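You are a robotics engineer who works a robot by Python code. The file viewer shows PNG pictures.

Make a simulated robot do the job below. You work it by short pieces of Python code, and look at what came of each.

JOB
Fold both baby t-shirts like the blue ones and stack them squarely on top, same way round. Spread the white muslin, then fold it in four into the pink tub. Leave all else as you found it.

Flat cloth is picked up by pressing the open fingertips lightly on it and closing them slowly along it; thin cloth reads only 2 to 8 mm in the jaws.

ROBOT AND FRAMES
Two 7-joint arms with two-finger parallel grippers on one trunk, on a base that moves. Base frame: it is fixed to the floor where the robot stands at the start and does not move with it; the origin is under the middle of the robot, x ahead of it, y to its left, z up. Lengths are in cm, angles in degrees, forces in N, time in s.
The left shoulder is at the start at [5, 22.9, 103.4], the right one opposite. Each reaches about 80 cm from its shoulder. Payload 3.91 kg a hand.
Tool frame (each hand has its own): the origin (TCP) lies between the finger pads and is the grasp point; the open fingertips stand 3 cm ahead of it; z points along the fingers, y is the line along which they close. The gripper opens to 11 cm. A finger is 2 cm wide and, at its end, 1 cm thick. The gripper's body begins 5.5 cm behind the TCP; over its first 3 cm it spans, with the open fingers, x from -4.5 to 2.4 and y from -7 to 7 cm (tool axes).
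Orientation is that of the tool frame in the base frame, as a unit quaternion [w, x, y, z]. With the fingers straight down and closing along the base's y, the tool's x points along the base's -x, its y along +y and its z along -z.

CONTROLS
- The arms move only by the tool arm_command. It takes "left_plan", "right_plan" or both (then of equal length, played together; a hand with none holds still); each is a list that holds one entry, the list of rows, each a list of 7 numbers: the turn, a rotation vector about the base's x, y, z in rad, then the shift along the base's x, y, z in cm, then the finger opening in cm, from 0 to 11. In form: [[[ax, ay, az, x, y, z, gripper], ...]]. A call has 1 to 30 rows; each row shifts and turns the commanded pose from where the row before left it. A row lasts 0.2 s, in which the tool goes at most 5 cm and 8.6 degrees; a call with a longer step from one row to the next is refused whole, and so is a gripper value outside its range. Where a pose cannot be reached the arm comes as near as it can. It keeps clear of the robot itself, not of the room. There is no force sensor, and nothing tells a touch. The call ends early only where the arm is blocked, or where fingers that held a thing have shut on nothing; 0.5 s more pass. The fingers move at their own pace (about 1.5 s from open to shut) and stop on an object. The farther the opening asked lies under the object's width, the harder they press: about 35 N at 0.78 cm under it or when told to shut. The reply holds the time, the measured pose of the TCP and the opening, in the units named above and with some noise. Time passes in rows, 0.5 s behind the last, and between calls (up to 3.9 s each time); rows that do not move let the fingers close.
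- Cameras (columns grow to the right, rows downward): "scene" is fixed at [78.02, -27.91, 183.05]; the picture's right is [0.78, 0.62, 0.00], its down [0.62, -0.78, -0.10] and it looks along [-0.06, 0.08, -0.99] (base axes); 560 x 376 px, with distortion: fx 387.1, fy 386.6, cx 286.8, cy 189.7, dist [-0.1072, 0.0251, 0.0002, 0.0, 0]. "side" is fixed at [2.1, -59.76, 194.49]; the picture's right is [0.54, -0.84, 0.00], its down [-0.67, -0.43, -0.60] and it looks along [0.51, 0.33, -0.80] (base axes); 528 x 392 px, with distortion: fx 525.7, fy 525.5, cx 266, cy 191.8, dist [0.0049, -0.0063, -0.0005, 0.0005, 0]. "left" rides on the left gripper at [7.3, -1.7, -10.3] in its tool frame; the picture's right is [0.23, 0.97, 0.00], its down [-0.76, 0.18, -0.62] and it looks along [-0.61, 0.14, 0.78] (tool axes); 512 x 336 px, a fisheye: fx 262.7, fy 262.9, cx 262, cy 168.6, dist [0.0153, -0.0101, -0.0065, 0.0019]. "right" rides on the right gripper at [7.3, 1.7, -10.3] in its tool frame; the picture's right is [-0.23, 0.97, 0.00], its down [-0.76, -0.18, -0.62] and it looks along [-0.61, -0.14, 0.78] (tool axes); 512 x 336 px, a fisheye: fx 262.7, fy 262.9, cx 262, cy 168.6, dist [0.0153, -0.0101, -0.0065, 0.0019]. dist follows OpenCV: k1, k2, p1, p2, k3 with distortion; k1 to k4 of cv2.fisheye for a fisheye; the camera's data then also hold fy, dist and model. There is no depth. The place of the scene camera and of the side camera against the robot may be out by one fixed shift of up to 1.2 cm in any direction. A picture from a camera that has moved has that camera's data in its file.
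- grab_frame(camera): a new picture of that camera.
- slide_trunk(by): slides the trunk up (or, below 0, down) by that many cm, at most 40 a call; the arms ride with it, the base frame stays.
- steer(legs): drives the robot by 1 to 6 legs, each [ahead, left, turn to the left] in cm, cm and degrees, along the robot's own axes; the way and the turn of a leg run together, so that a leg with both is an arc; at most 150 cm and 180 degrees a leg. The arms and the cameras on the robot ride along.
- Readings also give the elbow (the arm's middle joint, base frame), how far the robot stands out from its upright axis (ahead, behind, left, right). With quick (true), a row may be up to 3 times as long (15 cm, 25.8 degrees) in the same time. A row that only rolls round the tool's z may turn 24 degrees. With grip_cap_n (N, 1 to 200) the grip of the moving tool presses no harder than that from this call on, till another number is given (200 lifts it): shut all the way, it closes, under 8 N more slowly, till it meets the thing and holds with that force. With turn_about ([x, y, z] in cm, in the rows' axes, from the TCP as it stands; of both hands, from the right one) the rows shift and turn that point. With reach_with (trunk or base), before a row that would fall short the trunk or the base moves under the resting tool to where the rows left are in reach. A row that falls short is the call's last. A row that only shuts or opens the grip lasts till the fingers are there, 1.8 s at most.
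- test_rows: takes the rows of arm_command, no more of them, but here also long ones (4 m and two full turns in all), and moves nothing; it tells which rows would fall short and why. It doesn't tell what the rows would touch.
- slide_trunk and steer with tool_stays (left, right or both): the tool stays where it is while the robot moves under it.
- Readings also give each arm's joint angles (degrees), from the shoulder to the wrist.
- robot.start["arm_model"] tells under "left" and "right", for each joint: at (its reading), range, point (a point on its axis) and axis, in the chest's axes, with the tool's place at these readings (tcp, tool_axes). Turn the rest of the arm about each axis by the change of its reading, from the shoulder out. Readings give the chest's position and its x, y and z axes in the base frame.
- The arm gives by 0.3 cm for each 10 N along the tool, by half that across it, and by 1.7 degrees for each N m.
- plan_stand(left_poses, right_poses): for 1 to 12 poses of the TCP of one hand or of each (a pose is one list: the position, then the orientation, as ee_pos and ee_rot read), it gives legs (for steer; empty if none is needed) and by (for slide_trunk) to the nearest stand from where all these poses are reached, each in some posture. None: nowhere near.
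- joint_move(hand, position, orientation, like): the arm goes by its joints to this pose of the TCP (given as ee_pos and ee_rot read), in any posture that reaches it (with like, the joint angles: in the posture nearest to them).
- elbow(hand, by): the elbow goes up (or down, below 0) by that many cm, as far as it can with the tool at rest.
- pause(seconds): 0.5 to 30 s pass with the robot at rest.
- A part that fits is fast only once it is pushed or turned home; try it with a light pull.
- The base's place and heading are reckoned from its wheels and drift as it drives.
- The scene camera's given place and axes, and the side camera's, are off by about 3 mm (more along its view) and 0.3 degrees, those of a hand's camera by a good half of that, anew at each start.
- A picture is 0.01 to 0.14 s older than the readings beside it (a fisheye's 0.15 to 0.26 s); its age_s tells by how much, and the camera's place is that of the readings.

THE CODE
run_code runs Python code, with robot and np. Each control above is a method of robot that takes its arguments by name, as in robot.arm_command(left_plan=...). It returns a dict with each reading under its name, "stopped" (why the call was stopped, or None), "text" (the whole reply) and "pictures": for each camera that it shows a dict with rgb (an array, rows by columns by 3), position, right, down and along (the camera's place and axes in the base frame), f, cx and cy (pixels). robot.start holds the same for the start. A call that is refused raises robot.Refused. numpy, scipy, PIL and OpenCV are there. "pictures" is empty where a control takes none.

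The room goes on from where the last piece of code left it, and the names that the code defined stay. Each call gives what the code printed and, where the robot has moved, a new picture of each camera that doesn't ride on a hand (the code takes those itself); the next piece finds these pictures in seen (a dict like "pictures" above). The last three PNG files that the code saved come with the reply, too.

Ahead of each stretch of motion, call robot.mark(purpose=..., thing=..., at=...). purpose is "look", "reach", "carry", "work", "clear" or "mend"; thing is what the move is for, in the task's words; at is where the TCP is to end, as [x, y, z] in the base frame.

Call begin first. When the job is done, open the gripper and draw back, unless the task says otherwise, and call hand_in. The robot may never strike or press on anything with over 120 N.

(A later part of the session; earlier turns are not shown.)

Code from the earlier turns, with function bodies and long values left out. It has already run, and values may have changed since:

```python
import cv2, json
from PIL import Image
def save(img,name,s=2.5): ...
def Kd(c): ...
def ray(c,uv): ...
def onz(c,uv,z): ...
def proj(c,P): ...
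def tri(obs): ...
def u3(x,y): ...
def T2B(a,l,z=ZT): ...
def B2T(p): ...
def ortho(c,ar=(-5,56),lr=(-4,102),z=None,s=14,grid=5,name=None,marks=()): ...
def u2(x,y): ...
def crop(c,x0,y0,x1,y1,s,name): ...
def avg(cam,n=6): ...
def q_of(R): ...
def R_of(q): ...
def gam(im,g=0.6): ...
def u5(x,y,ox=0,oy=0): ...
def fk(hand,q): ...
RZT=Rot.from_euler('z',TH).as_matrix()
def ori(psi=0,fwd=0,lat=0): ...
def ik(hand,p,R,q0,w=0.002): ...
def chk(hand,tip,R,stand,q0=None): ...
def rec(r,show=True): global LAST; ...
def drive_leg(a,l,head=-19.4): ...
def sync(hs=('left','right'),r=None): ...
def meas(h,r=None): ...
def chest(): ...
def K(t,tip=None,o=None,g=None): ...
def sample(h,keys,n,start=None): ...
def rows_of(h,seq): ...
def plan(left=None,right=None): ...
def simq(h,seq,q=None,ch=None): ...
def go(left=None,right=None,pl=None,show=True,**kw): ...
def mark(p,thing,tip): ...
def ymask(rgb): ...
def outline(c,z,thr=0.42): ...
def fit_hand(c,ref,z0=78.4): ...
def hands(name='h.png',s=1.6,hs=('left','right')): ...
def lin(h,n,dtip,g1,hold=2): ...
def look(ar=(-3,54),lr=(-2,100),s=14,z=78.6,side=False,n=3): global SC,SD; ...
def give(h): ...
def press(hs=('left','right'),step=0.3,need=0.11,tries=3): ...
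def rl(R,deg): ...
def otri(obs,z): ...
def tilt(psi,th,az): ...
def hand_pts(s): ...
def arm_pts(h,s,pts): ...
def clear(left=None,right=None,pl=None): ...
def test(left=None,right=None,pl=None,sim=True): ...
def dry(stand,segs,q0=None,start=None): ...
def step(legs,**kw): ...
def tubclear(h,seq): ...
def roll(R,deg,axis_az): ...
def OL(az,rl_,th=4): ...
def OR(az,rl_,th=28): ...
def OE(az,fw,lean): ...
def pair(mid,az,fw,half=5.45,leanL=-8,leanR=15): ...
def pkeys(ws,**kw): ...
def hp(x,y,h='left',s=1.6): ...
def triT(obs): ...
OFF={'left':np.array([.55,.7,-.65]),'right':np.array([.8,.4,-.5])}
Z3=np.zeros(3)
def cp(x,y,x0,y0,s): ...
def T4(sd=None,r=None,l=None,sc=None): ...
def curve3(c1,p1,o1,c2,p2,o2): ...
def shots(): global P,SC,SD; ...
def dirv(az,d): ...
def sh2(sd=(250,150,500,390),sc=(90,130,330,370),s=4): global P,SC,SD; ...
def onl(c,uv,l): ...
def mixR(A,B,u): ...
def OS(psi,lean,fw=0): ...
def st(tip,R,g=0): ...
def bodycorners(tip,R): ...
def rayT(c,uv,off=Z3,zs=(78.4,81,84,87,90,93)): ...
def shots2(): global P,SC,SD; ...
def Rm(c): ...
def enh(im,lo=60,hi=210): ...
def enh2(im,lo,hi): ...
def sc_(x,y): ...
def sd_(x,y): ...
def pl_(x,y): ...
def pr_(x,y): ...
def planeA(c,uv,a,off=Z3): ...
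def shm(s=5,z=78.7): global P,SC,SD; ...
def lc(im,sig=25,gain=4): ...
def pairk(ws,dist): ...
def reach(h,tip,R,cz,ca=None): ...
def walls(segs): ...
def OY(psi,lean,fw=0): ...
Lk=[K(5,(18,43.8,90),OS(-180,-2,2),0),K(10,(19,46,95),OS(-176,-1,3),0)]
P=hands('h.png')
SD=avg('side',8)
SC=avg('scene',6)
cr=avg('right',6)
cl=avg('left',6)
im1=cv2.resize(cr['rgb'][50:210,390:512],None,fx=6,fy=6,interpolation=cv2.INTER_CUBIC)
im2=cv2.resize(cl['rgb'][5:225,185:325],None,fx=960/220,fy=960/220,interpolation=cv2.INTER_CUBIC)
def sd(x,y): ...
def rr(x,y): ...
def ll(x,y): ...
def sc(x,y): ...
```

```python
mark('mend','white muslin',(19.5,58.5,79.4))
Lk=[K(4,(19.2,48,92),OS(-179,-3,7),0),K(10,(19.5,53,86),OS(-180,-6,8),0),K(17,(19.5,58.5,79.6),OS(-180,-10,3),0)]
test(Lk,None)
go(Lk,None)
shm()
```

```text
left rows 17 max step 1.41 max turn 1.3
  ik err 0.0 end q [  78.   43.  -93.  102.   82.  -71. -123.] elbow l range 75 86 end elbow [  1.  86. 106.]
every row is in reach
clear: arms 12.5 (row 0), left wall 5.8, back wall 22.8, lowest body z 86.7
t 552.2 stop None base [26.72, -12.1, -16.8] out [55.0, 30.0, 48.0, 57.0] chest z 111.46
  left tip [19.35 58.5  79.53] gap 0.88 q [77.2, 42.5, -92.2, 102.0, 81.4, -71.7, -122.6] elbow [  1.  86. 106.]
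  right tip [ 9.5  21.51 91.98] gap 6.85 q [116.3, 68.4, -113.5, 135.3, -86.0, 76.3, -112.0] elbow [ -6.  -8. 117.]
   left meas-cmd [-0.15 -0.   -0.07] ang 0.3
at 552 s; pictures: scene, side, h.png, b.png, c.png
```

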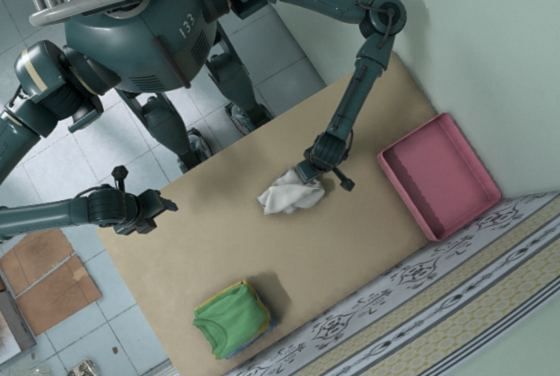

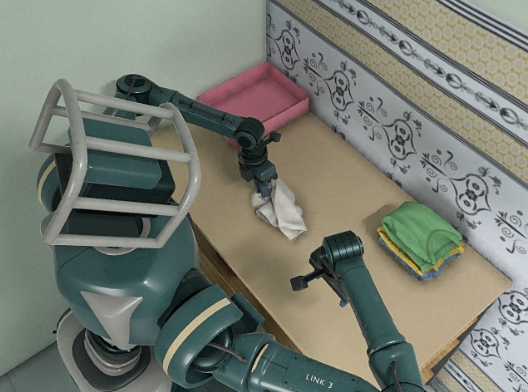

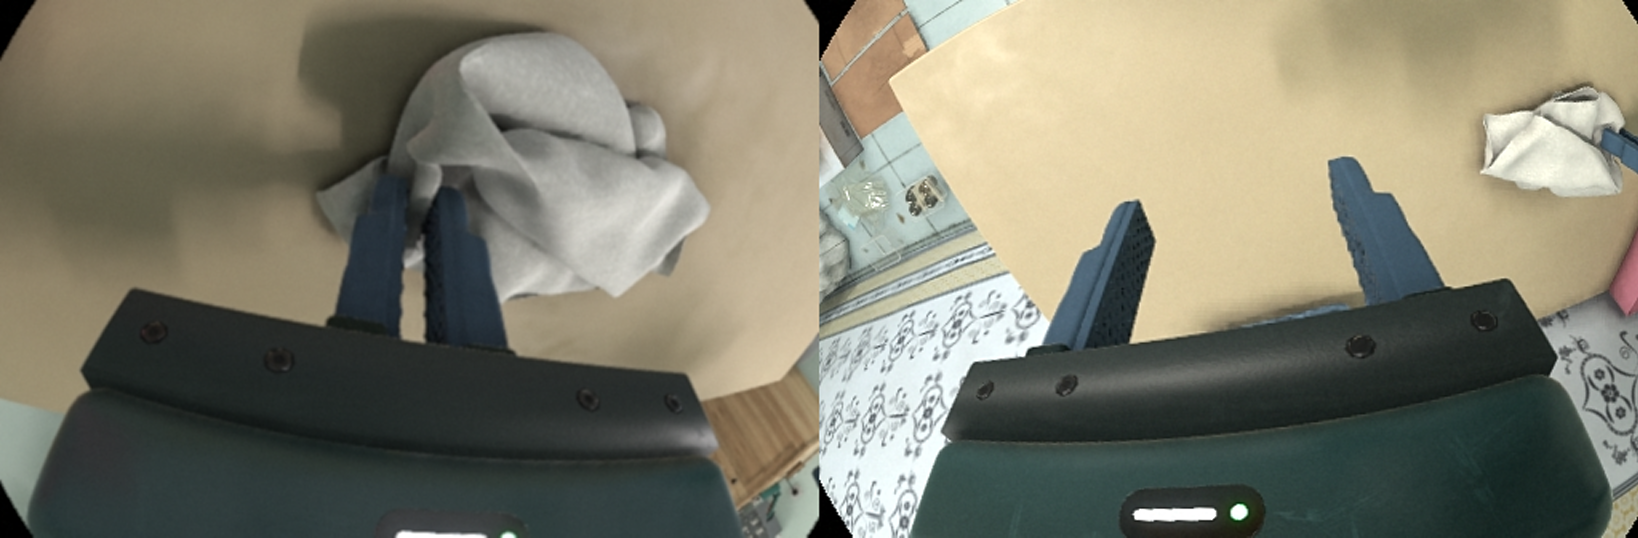

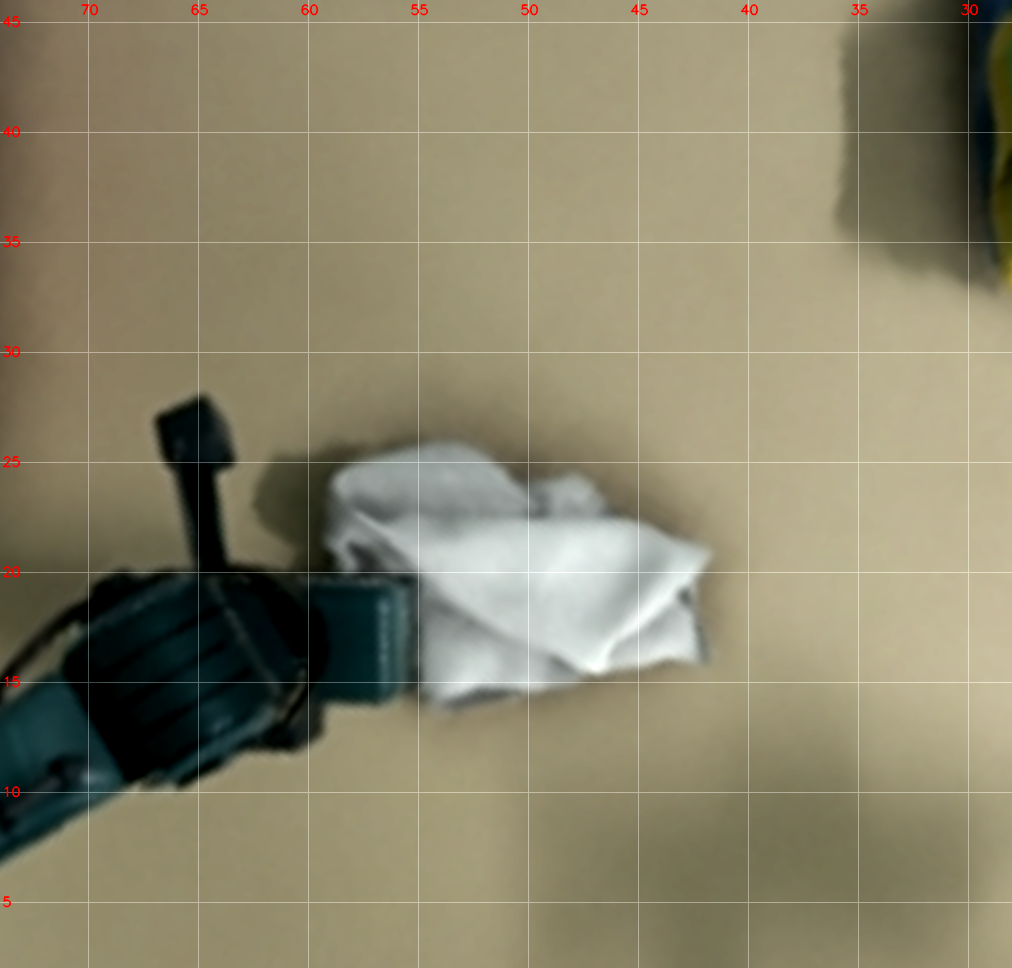

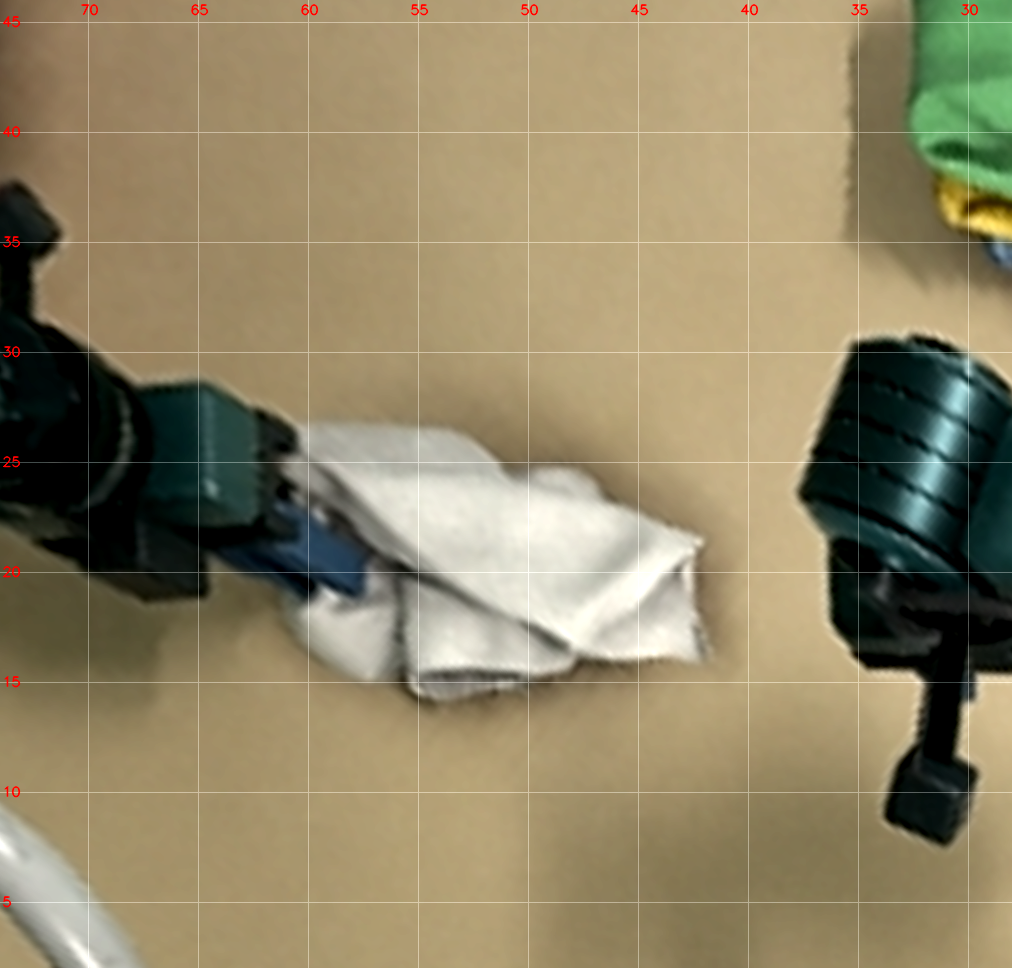

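```python
cr=avg('right',6); cl=avg('left',6); SD=avg('side',8); SC=avg('scene',8)
Image.fromarray(enh(cv2.resize(cl['rgb'][10:200,190:455],None,fx=5.5,fy=5.5,interpolation=cv2.INTER_CUBIC),30,190)).save('a.png')
im1=cv2.resize(cr['rgb'][45:135,405:512],None,fx=9,fy=9,interpolation=cv2.INTER_CUBIC)
im2=cv2.resize(SD['rgb'][170:251,240:315],None,fx=10,fy=10,interpolation=cv2.INTER_CUBIC)
Image.fromarray(np.hstack([enh(im2,40,230),enh(im1,60,255)])).save('b.png')
```

```text
at 552 s; pictures: a.png, b.png
```

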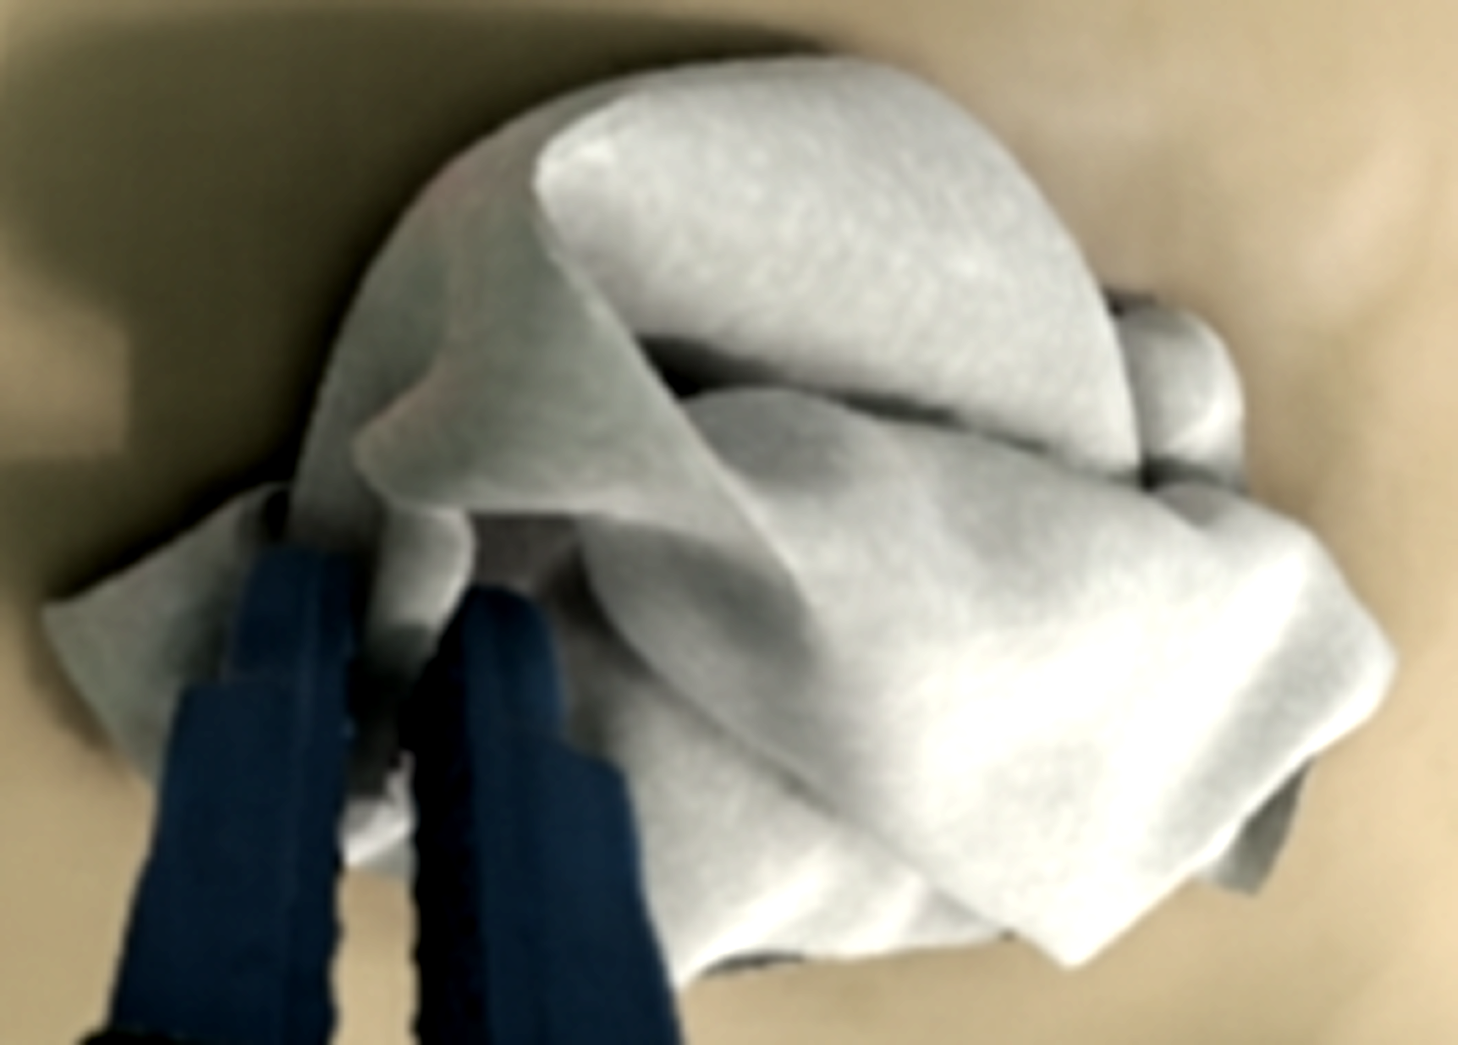

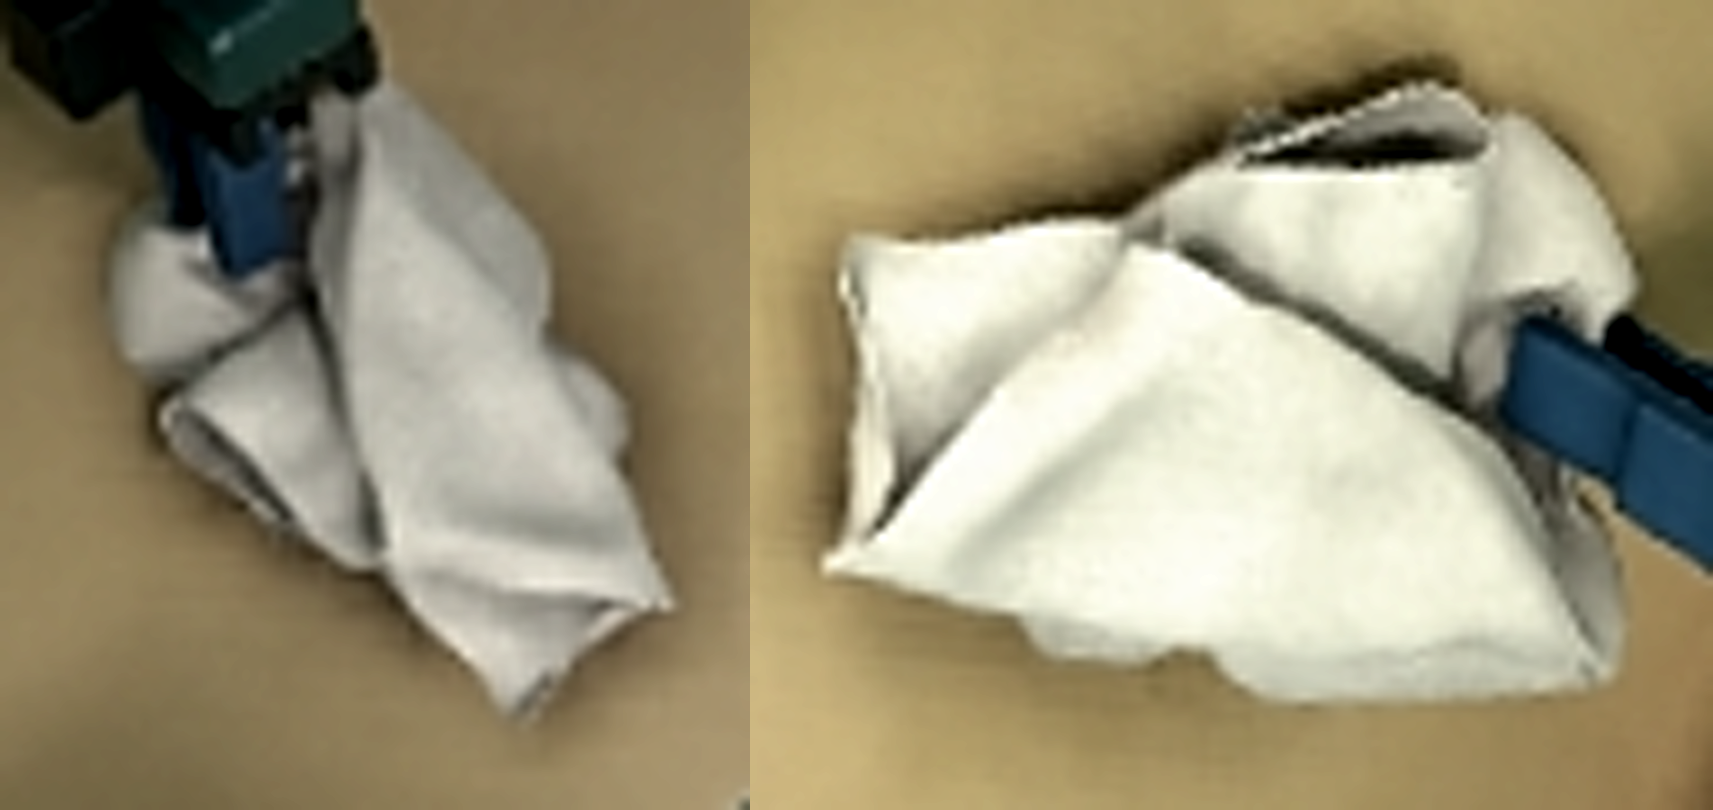

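```python
mark('mend','white muslin',(22,44,85))
Lk=[K(3,(19.4,58.5,79.9),OS(-180,-10,3),3.2),K(7,(19.6,58.2,86),OS(-180,-7,2),3.4),K(14,(22,45,86),OS(-180,-3,0),3.4)]
test(Lk,None)
go(Lk,None)
shm()
```

```text
left rows 14 max step 3.02 max turn 0.8
  ik err 0.0 end q [  86.   14.  -91.   84.   87.  -85. -113.] elbow l range 73 86 end elbow [  8.  73. 109.]
every row is in reach
clear: arms 13.3 (row 13), left wall 5.7, back wall 19.6, lowest body z 86.8
t 555.5 stop None base [26.72, -12.1, -16.8] out [58.0, 30.0, 34.0, 57.0] chest z 111.52
  left tip [21.85 44.99 85.91] gap 3.46 q [86.2, 14.3, -91.4, 83.9, 87.8, -84.6, -112.9] elbow [  8.  73. 109.]
  right tip [ 9.49 21.53 92.  ] gap 6.85 q [116.2, 68.3, -113.6, 135.4, -86.1, 76.3, -112.0] elbow [ -6.  -8. 117.]
   left meas-cmd [-0.15 -0.01 -0.09] ang 0.2
at 556 s; pictures: scene, side, h.png, b.png, c.png
```

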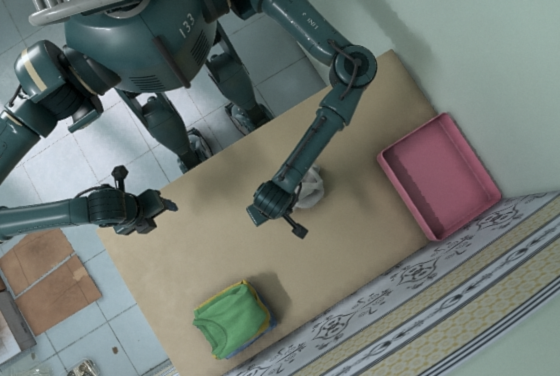

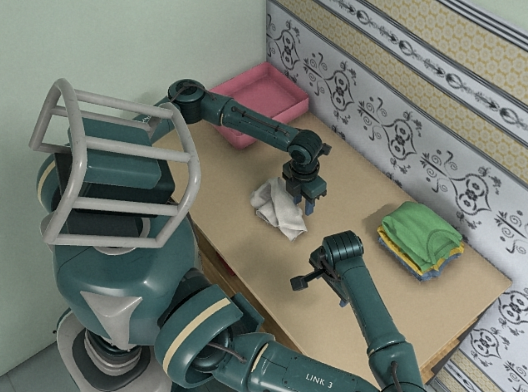

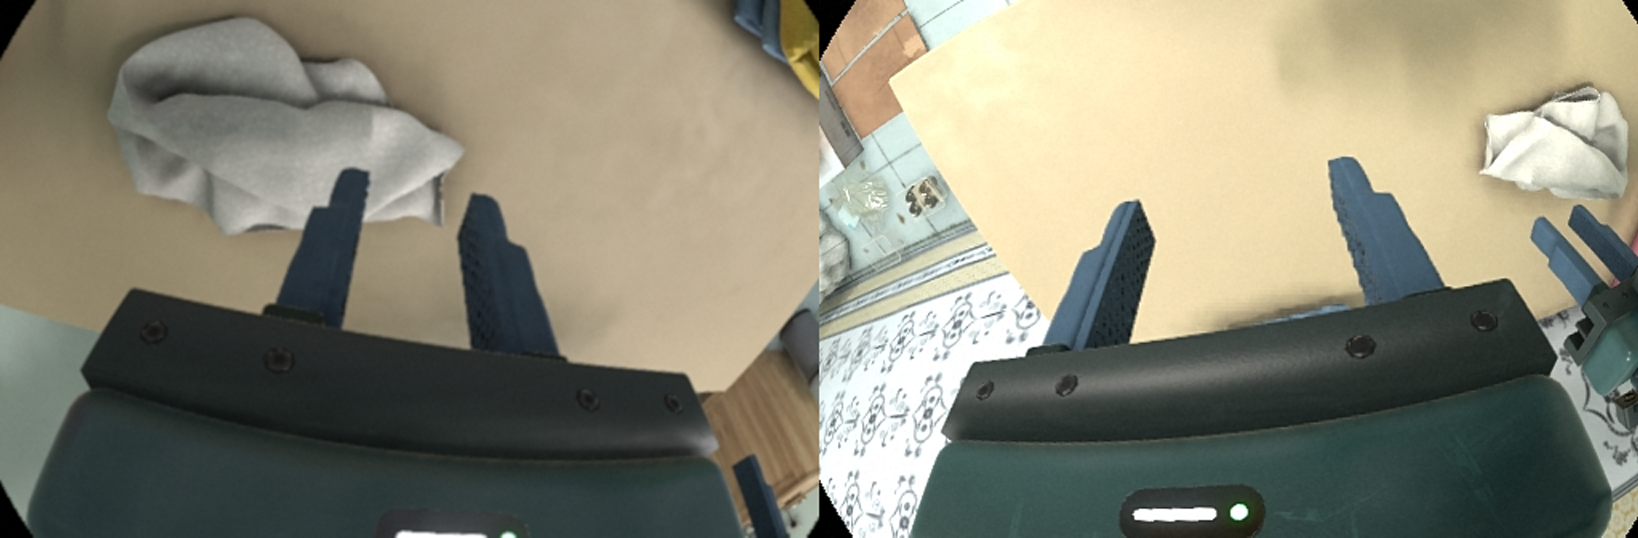

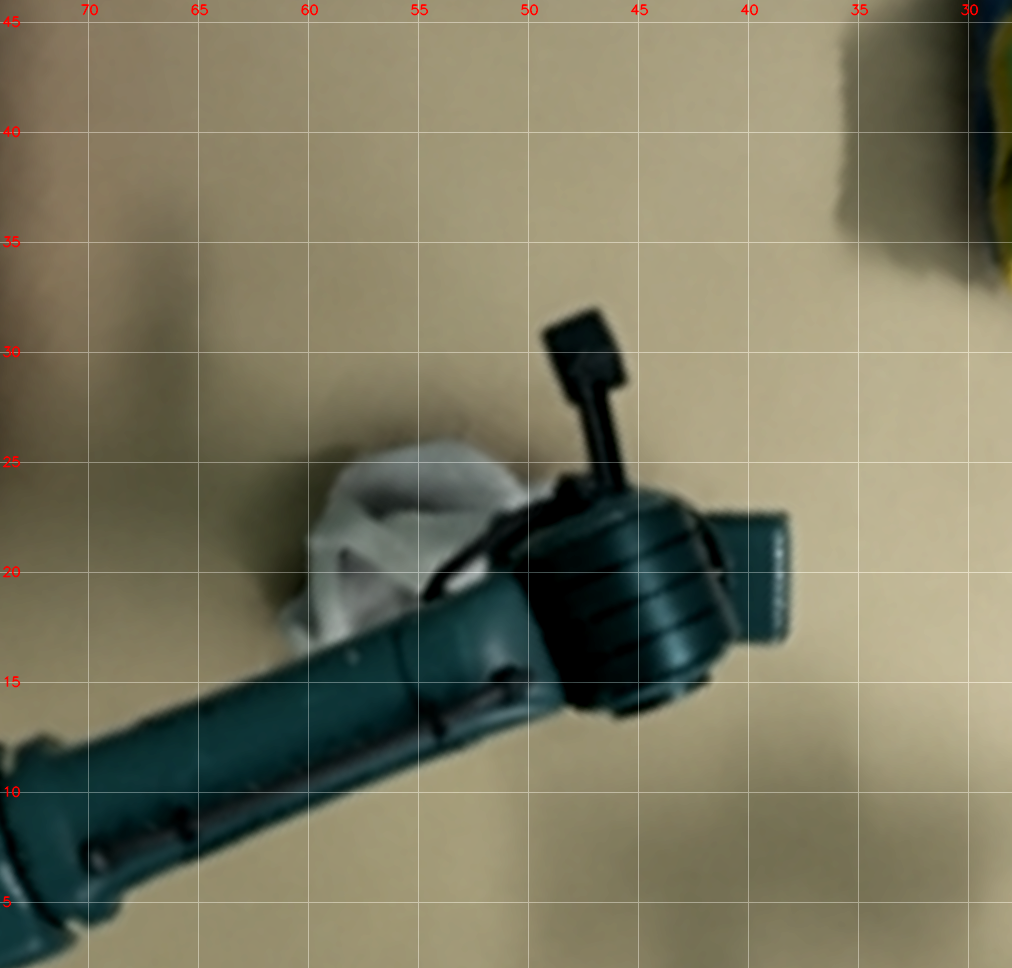

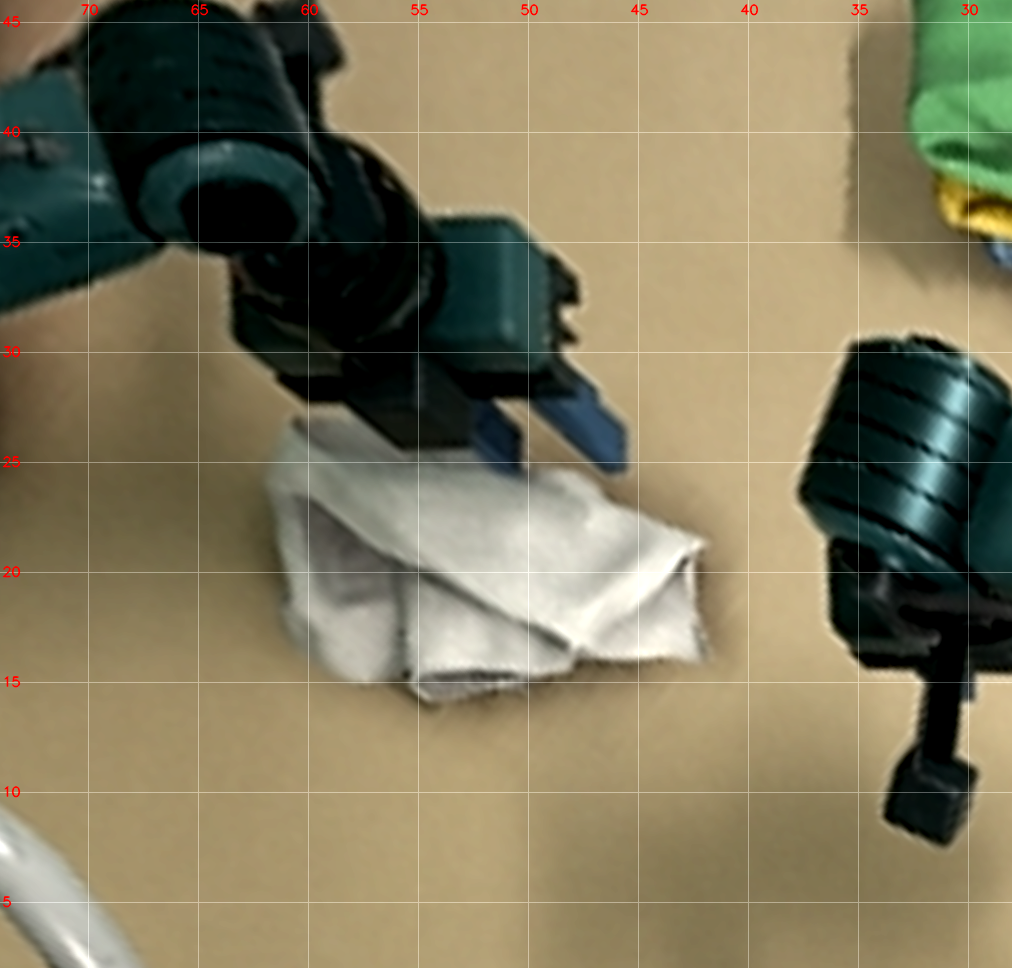

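```python
cl2=avg('left',6); cr2=avg('right',6)
Image.fromarray(enh(cv2.resize(cl2['rgb'][0:160,55:305],None,fx=6,fy=6,interpolation=cv2.INTER_CUBIC),30,190)).save('a.png')
l1=lambda x,y:(cl,(190+x/5.5-.5,10+y/5.5-.5),Z3)
l2=lambda x,y:(cl2,(x/1.6-.5,y/1.6-.5),Z3)
print('T1',triT([l1(1393,665),l2(463,150)]))
print('C3',triT([l1(1258,893),l2(441,225)]))
print('bump',triT([l1(1200,320),l2(352,59)]))
print('T1 w/ right',triT([l1(1393,665),l2(463,150),(cr,(405+(825-750)/9-.5,45+570/9-.5),OFF['right']-OFF['left'])]))
A=ortho(cl2,(10,29),(38,64),z=79.0,s=36,grid=2); Image.fromarray(enh(A,30,190)).save('b.png')
```

```text
T1 (array([21.2, 42. , 78.5]), [0.07, 0.07])
C3 (array([16.4, 41.9, 78.4]), [0.03, 0.03])
bump (array([24.8, 48.6, 77.9]), [0.05, 0.05])
T1 w/ right (array([21.2, 42.1, 78.6]), [0.07, 0.08, 0.03])
at 556 s; pictures: a.png, b.png
```

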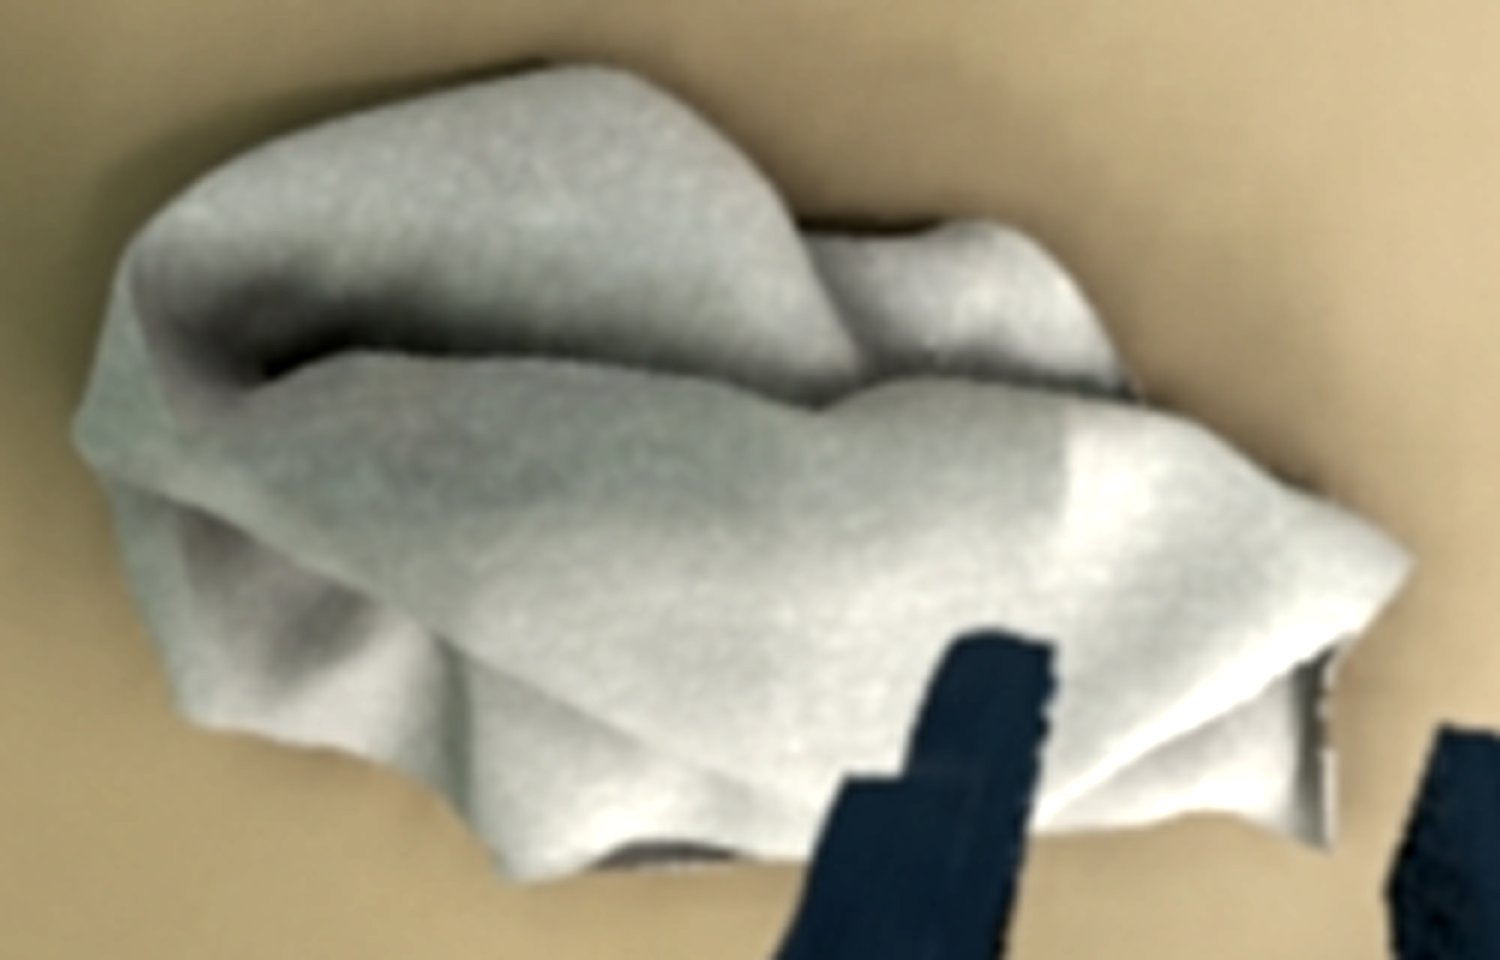

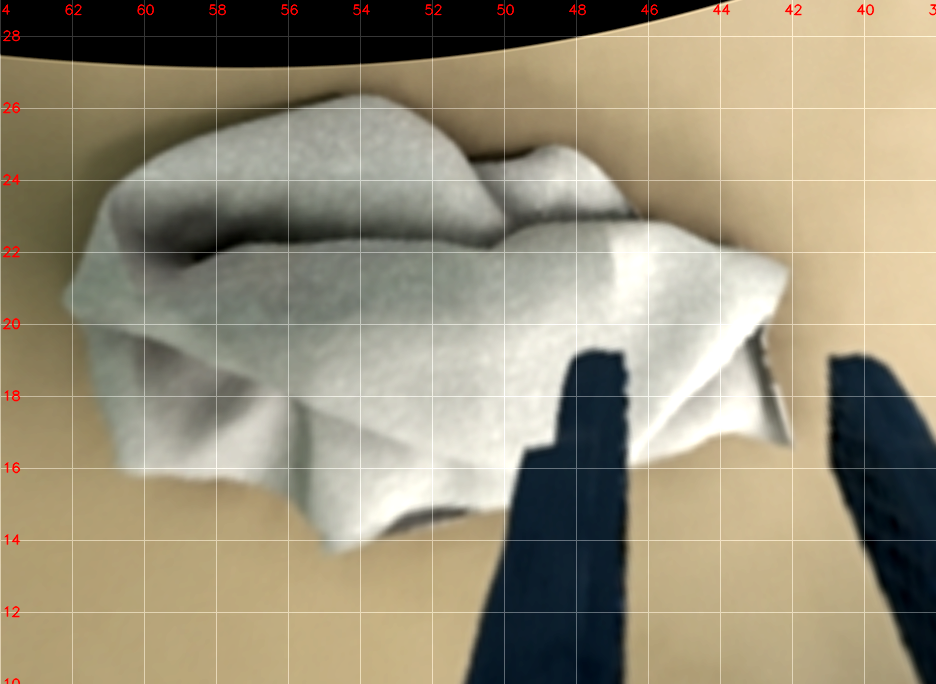

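```python
RC=OS(-20,4,3)
Lk=[K(5,(19,53,88),OS(-180,-5,0),3.2),K(12,(14,58,87),OS(-180,-8,0),3.0)]
Rk=[K(6,(13,32,88),OS(-8,8,6),4.5),K(12,(17.2,41.9,81.8),RC,2.4)]
test(Lk,Rk)
```

```text
left rows 12 max step 2.12 max turn 0.4
  ik err 0.0 end q [  85.   46.  -89.  115.   89.  -81. -114.] elbow l range 75 88 end elbow [  0.  88. 110.]
right rows 12 max step 2.17 max turn 2.1
  ik err 0.0 end q [  97.   19. -112.  102.  -92.   66.  -75.] elbow l range -6 13 end elbow [ 11.  13. 114.]
every row is in reach
clear: arms 4.8 (row 11), left wall 4.4, back wall 20.2, lowest body z 89.7
at 556 s; pictures: scene, side
```

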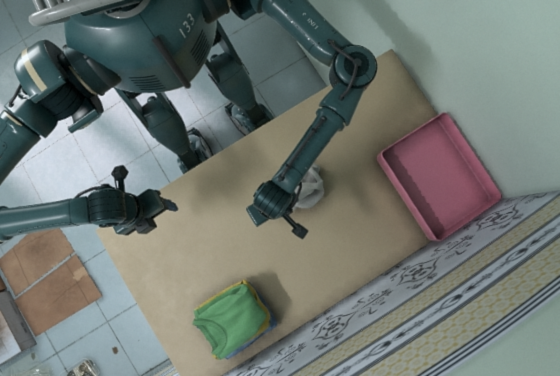

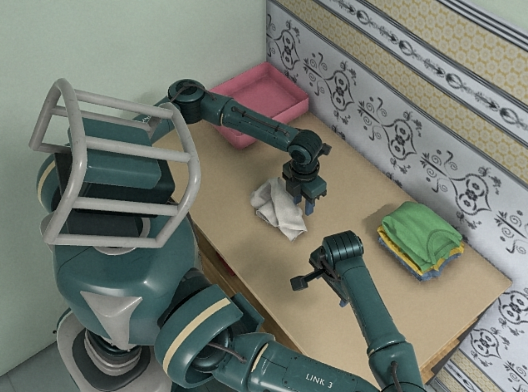

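```python
mark('mend','white muslin',(17.2,41.9,81.8))
go(Lk,Rk)
cl=avg('left',6); cr=avg('right',6)
P=hands('h.png')
A=ortho(cl,(9,28),(38,64),z=78.5,s=32,grid=2); B=ortho(cr,(9,28),(38,64),z=78.5,s=32,grid=2)
Image.fromarray(np.hstack([enh(A,30,200),enh(B,30,230)])).save('b.png')
```

```text
t 558.4 stop None base [26.72, -12.1, -16.8] out [50.0, 30.0, 50.0, 37.0] chest z 111.41
  left tip [13.89 57.97 86.88] gap 3.17 q [84.7, 46.0, -89.0, 115.3, 88.5, -81.7, -113.5] elbow [  0.  88. 109.]
  right tip [17.12 41.92 81.81] gap 2.44 q [97.4, 18.5, -112.7, 101.7, -91.3, 65.8, -73.8] elbow [ 11.  13. 114.]
   left meas-cmd [-0.11 -0.03 -0.12] ang 0.3
   right meas-cmd [-0.08  0.02  0.01] ang 0.4
at 558 s; pictures: scene, side, h.png, b.png
```

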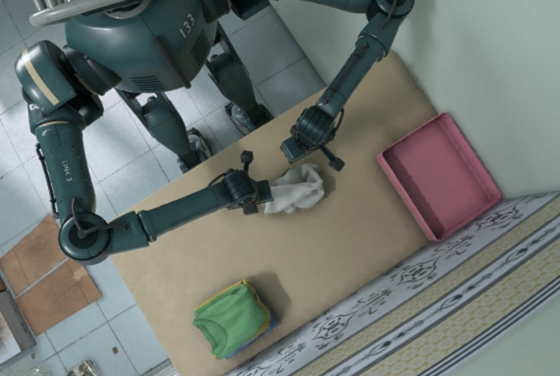

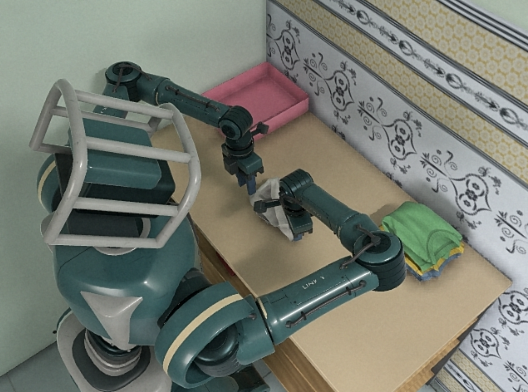

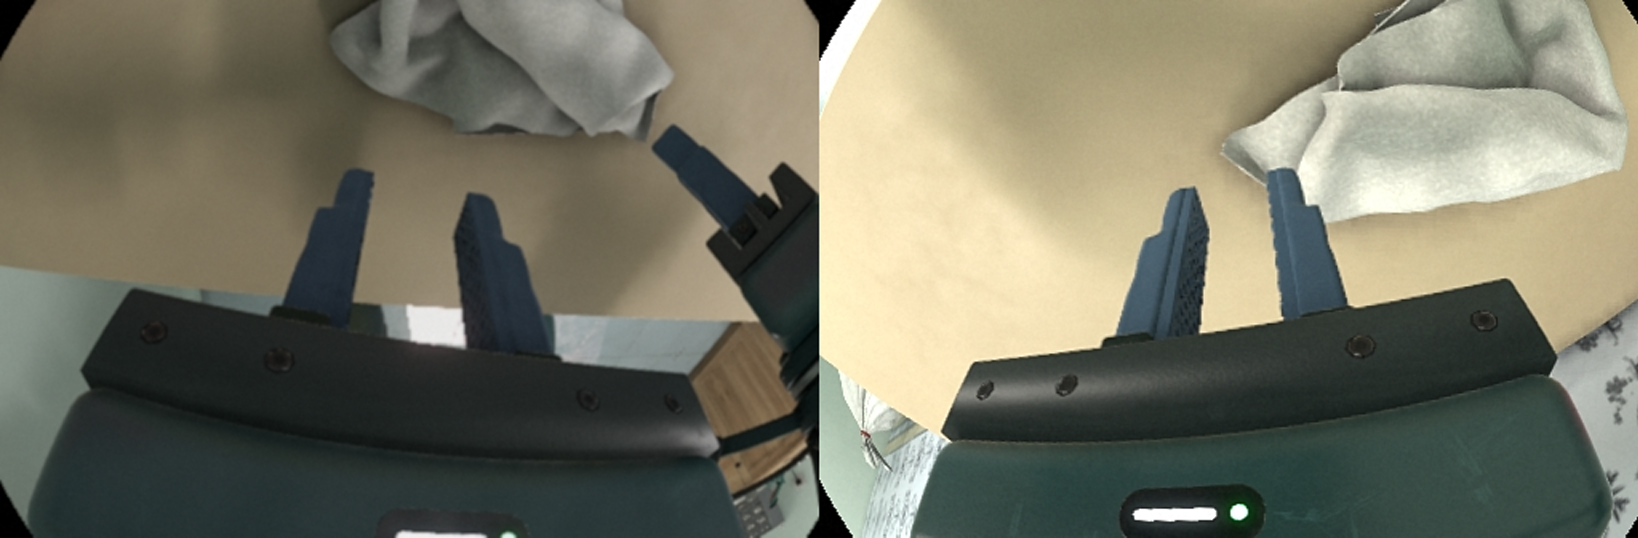

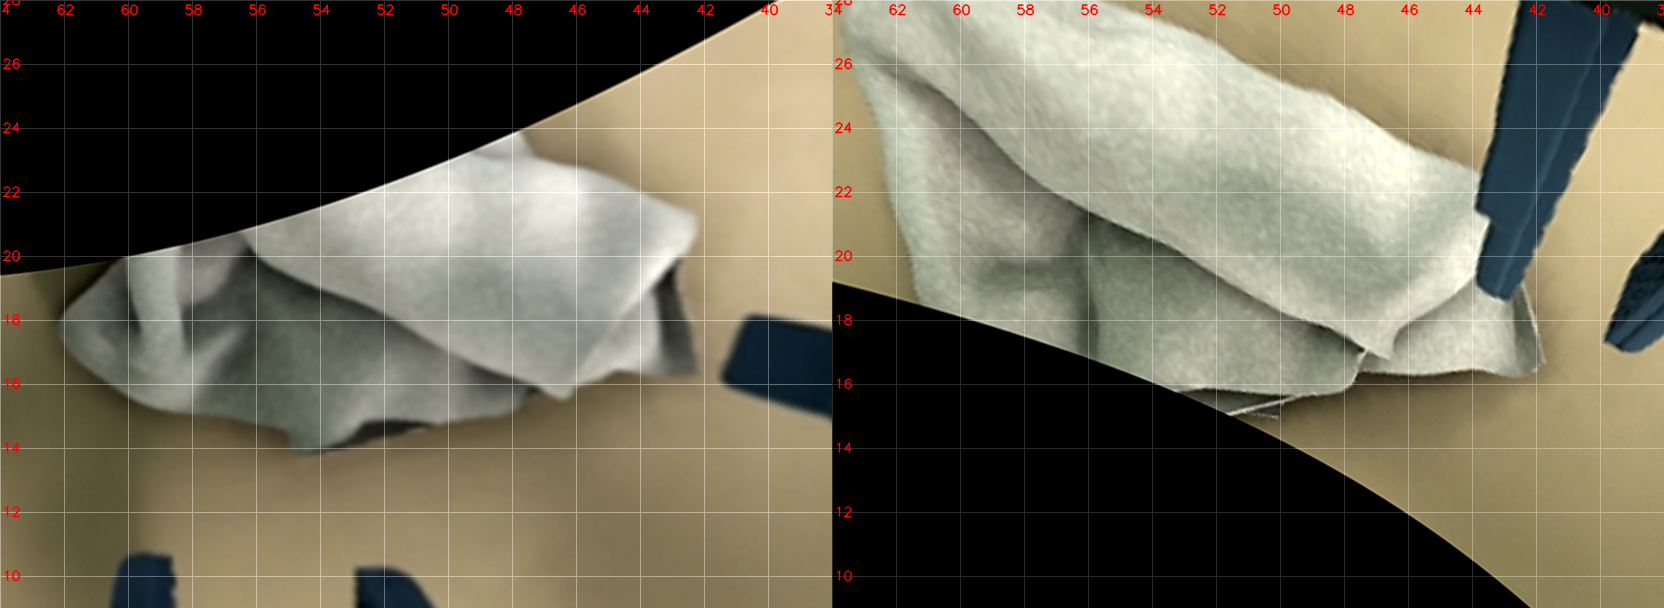

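```python
Image.fromarray(enh(cv2.resize(cr['rgb'][0:150,235:512],None,fx=6,fy=6,interpolation=cv2.INTER_LANCZOS4),50,240)).save('a.png')
Image.fromarray(enh(cv2.resize(cl['rgb'][0:100,195:435],None,fx=7,fy=7,interpolation=cv2.INTER_LANCZOS4),20,170)).save('b.png')
```

```text
at 558 s; pictures: a.png, b.png
```

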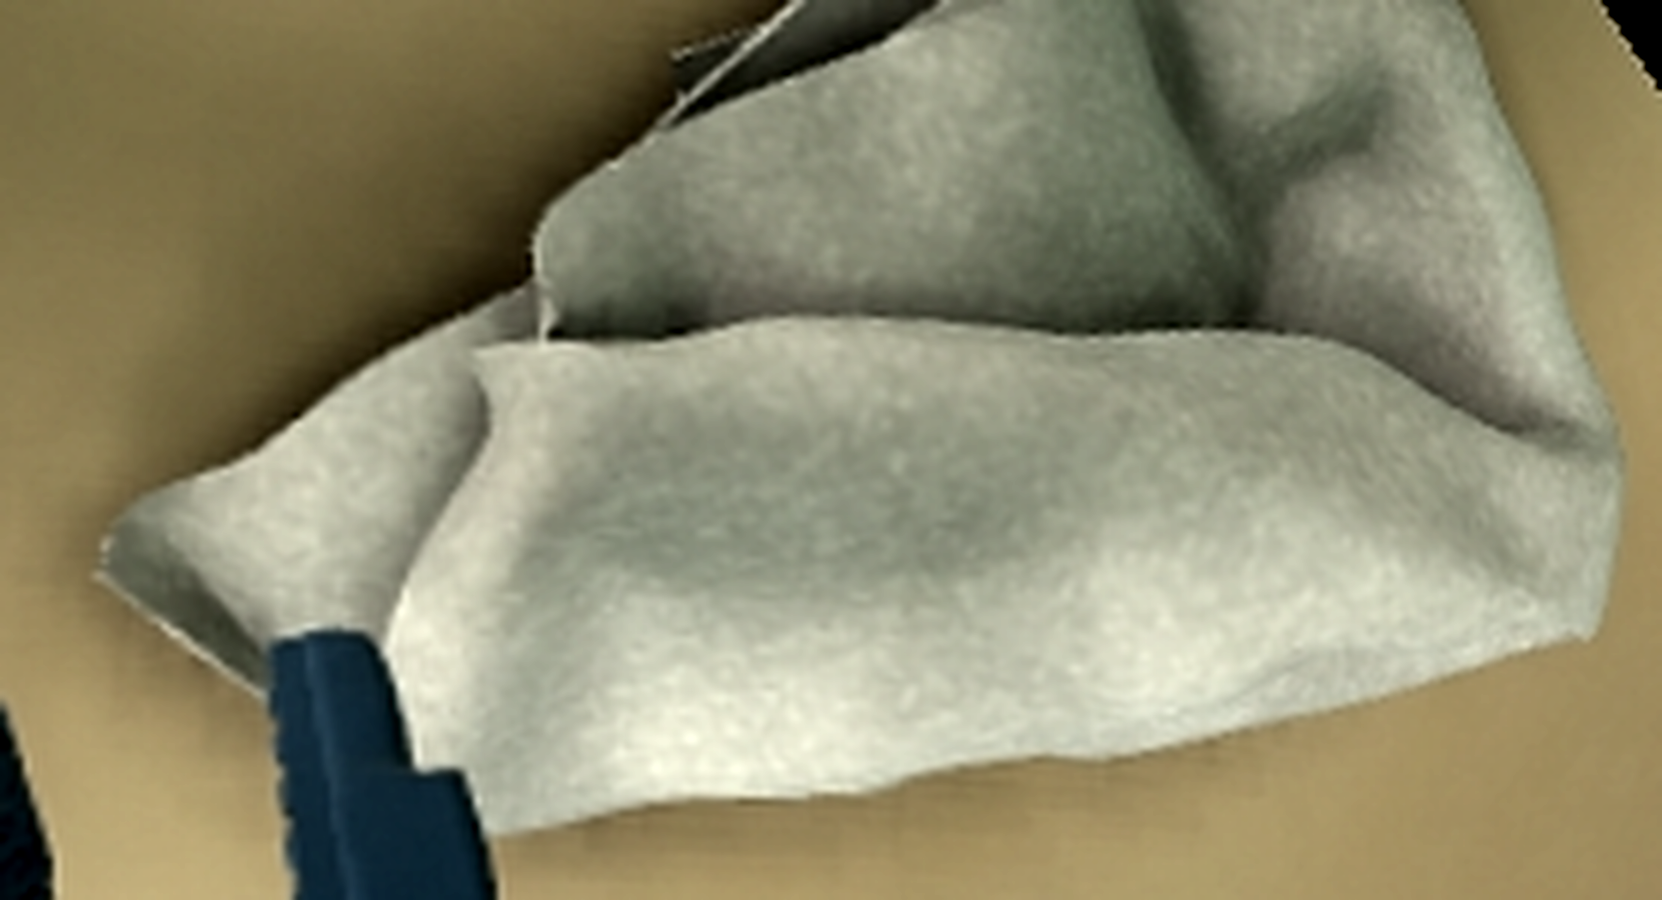

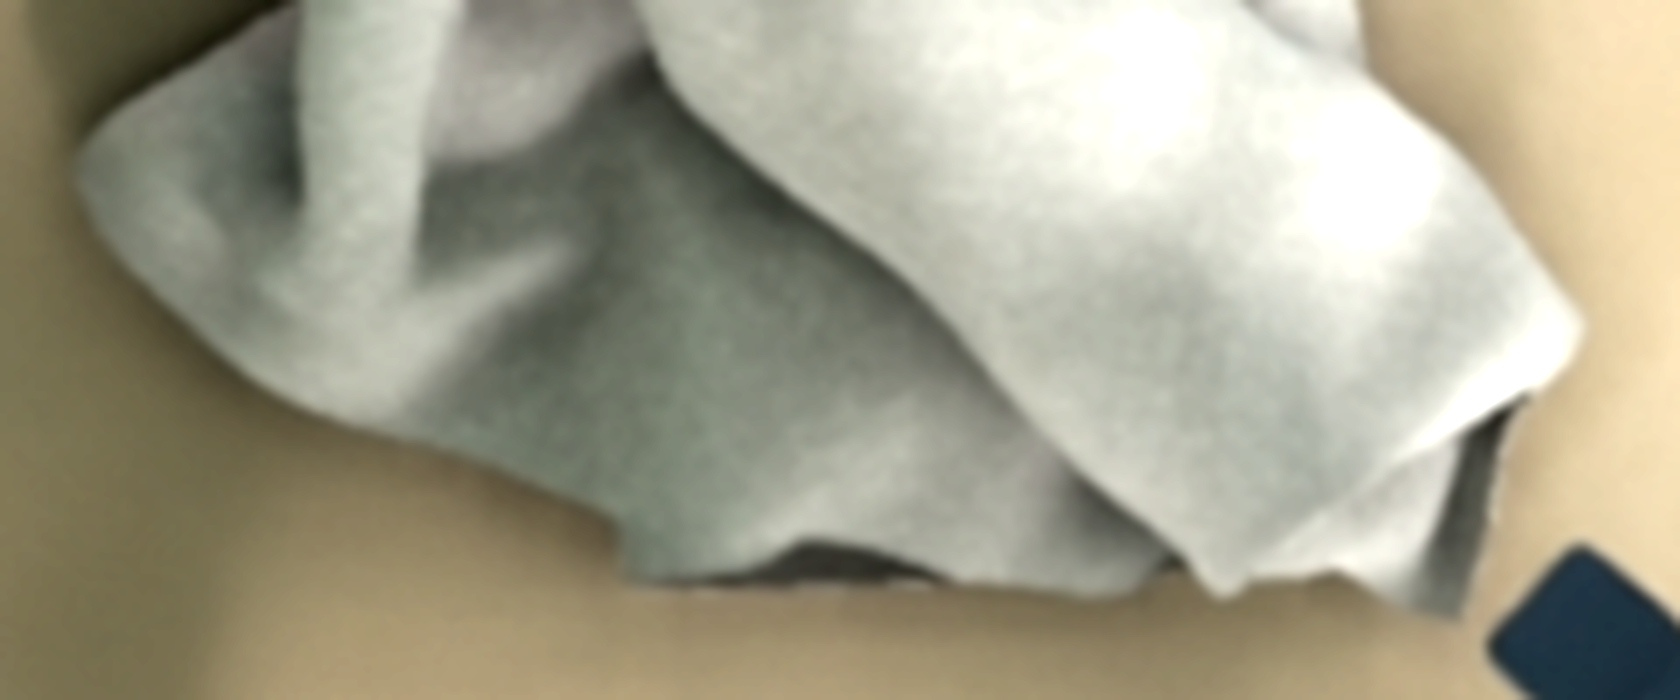

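```python
RC=OS(-8,3,2)
mark('mend','white muslin',(17.2,42.45,77.9))
go(None,[K(5,(17.2,42.45,78.0),RC,2.5)])
press(('right',),step=0.2,need=0.15,tries=3)
P=hands('h.png',s=2,hs=('right',))
```

```text
t 560.0 stop None base [26.72, -12.09, -16.8] out [50.0, 30.0, 50.0, 36.0] chest z 111.39
  left tip [13.89 57.97 86.88] gap 3.17 q [84.8, 46.0, -89.0, 115.2, 88.6, -81.8, -113.5] elbow [  0.  88. 109.]
  right tip [17.18 42.49 78.  ] gap 2.44 q [93.4, 16.1, -115.2, 97.4, -92.2, 62.5, -87.4] elbow [ 11.  15. 112.]
   right meas-cmd [-0.02  0.04 -0.  ] ang 0.4
{'right': (0.17, array([17.19, 42.5 , 77.97]))}
at 560 s; pictures: scene, side, h.png
```

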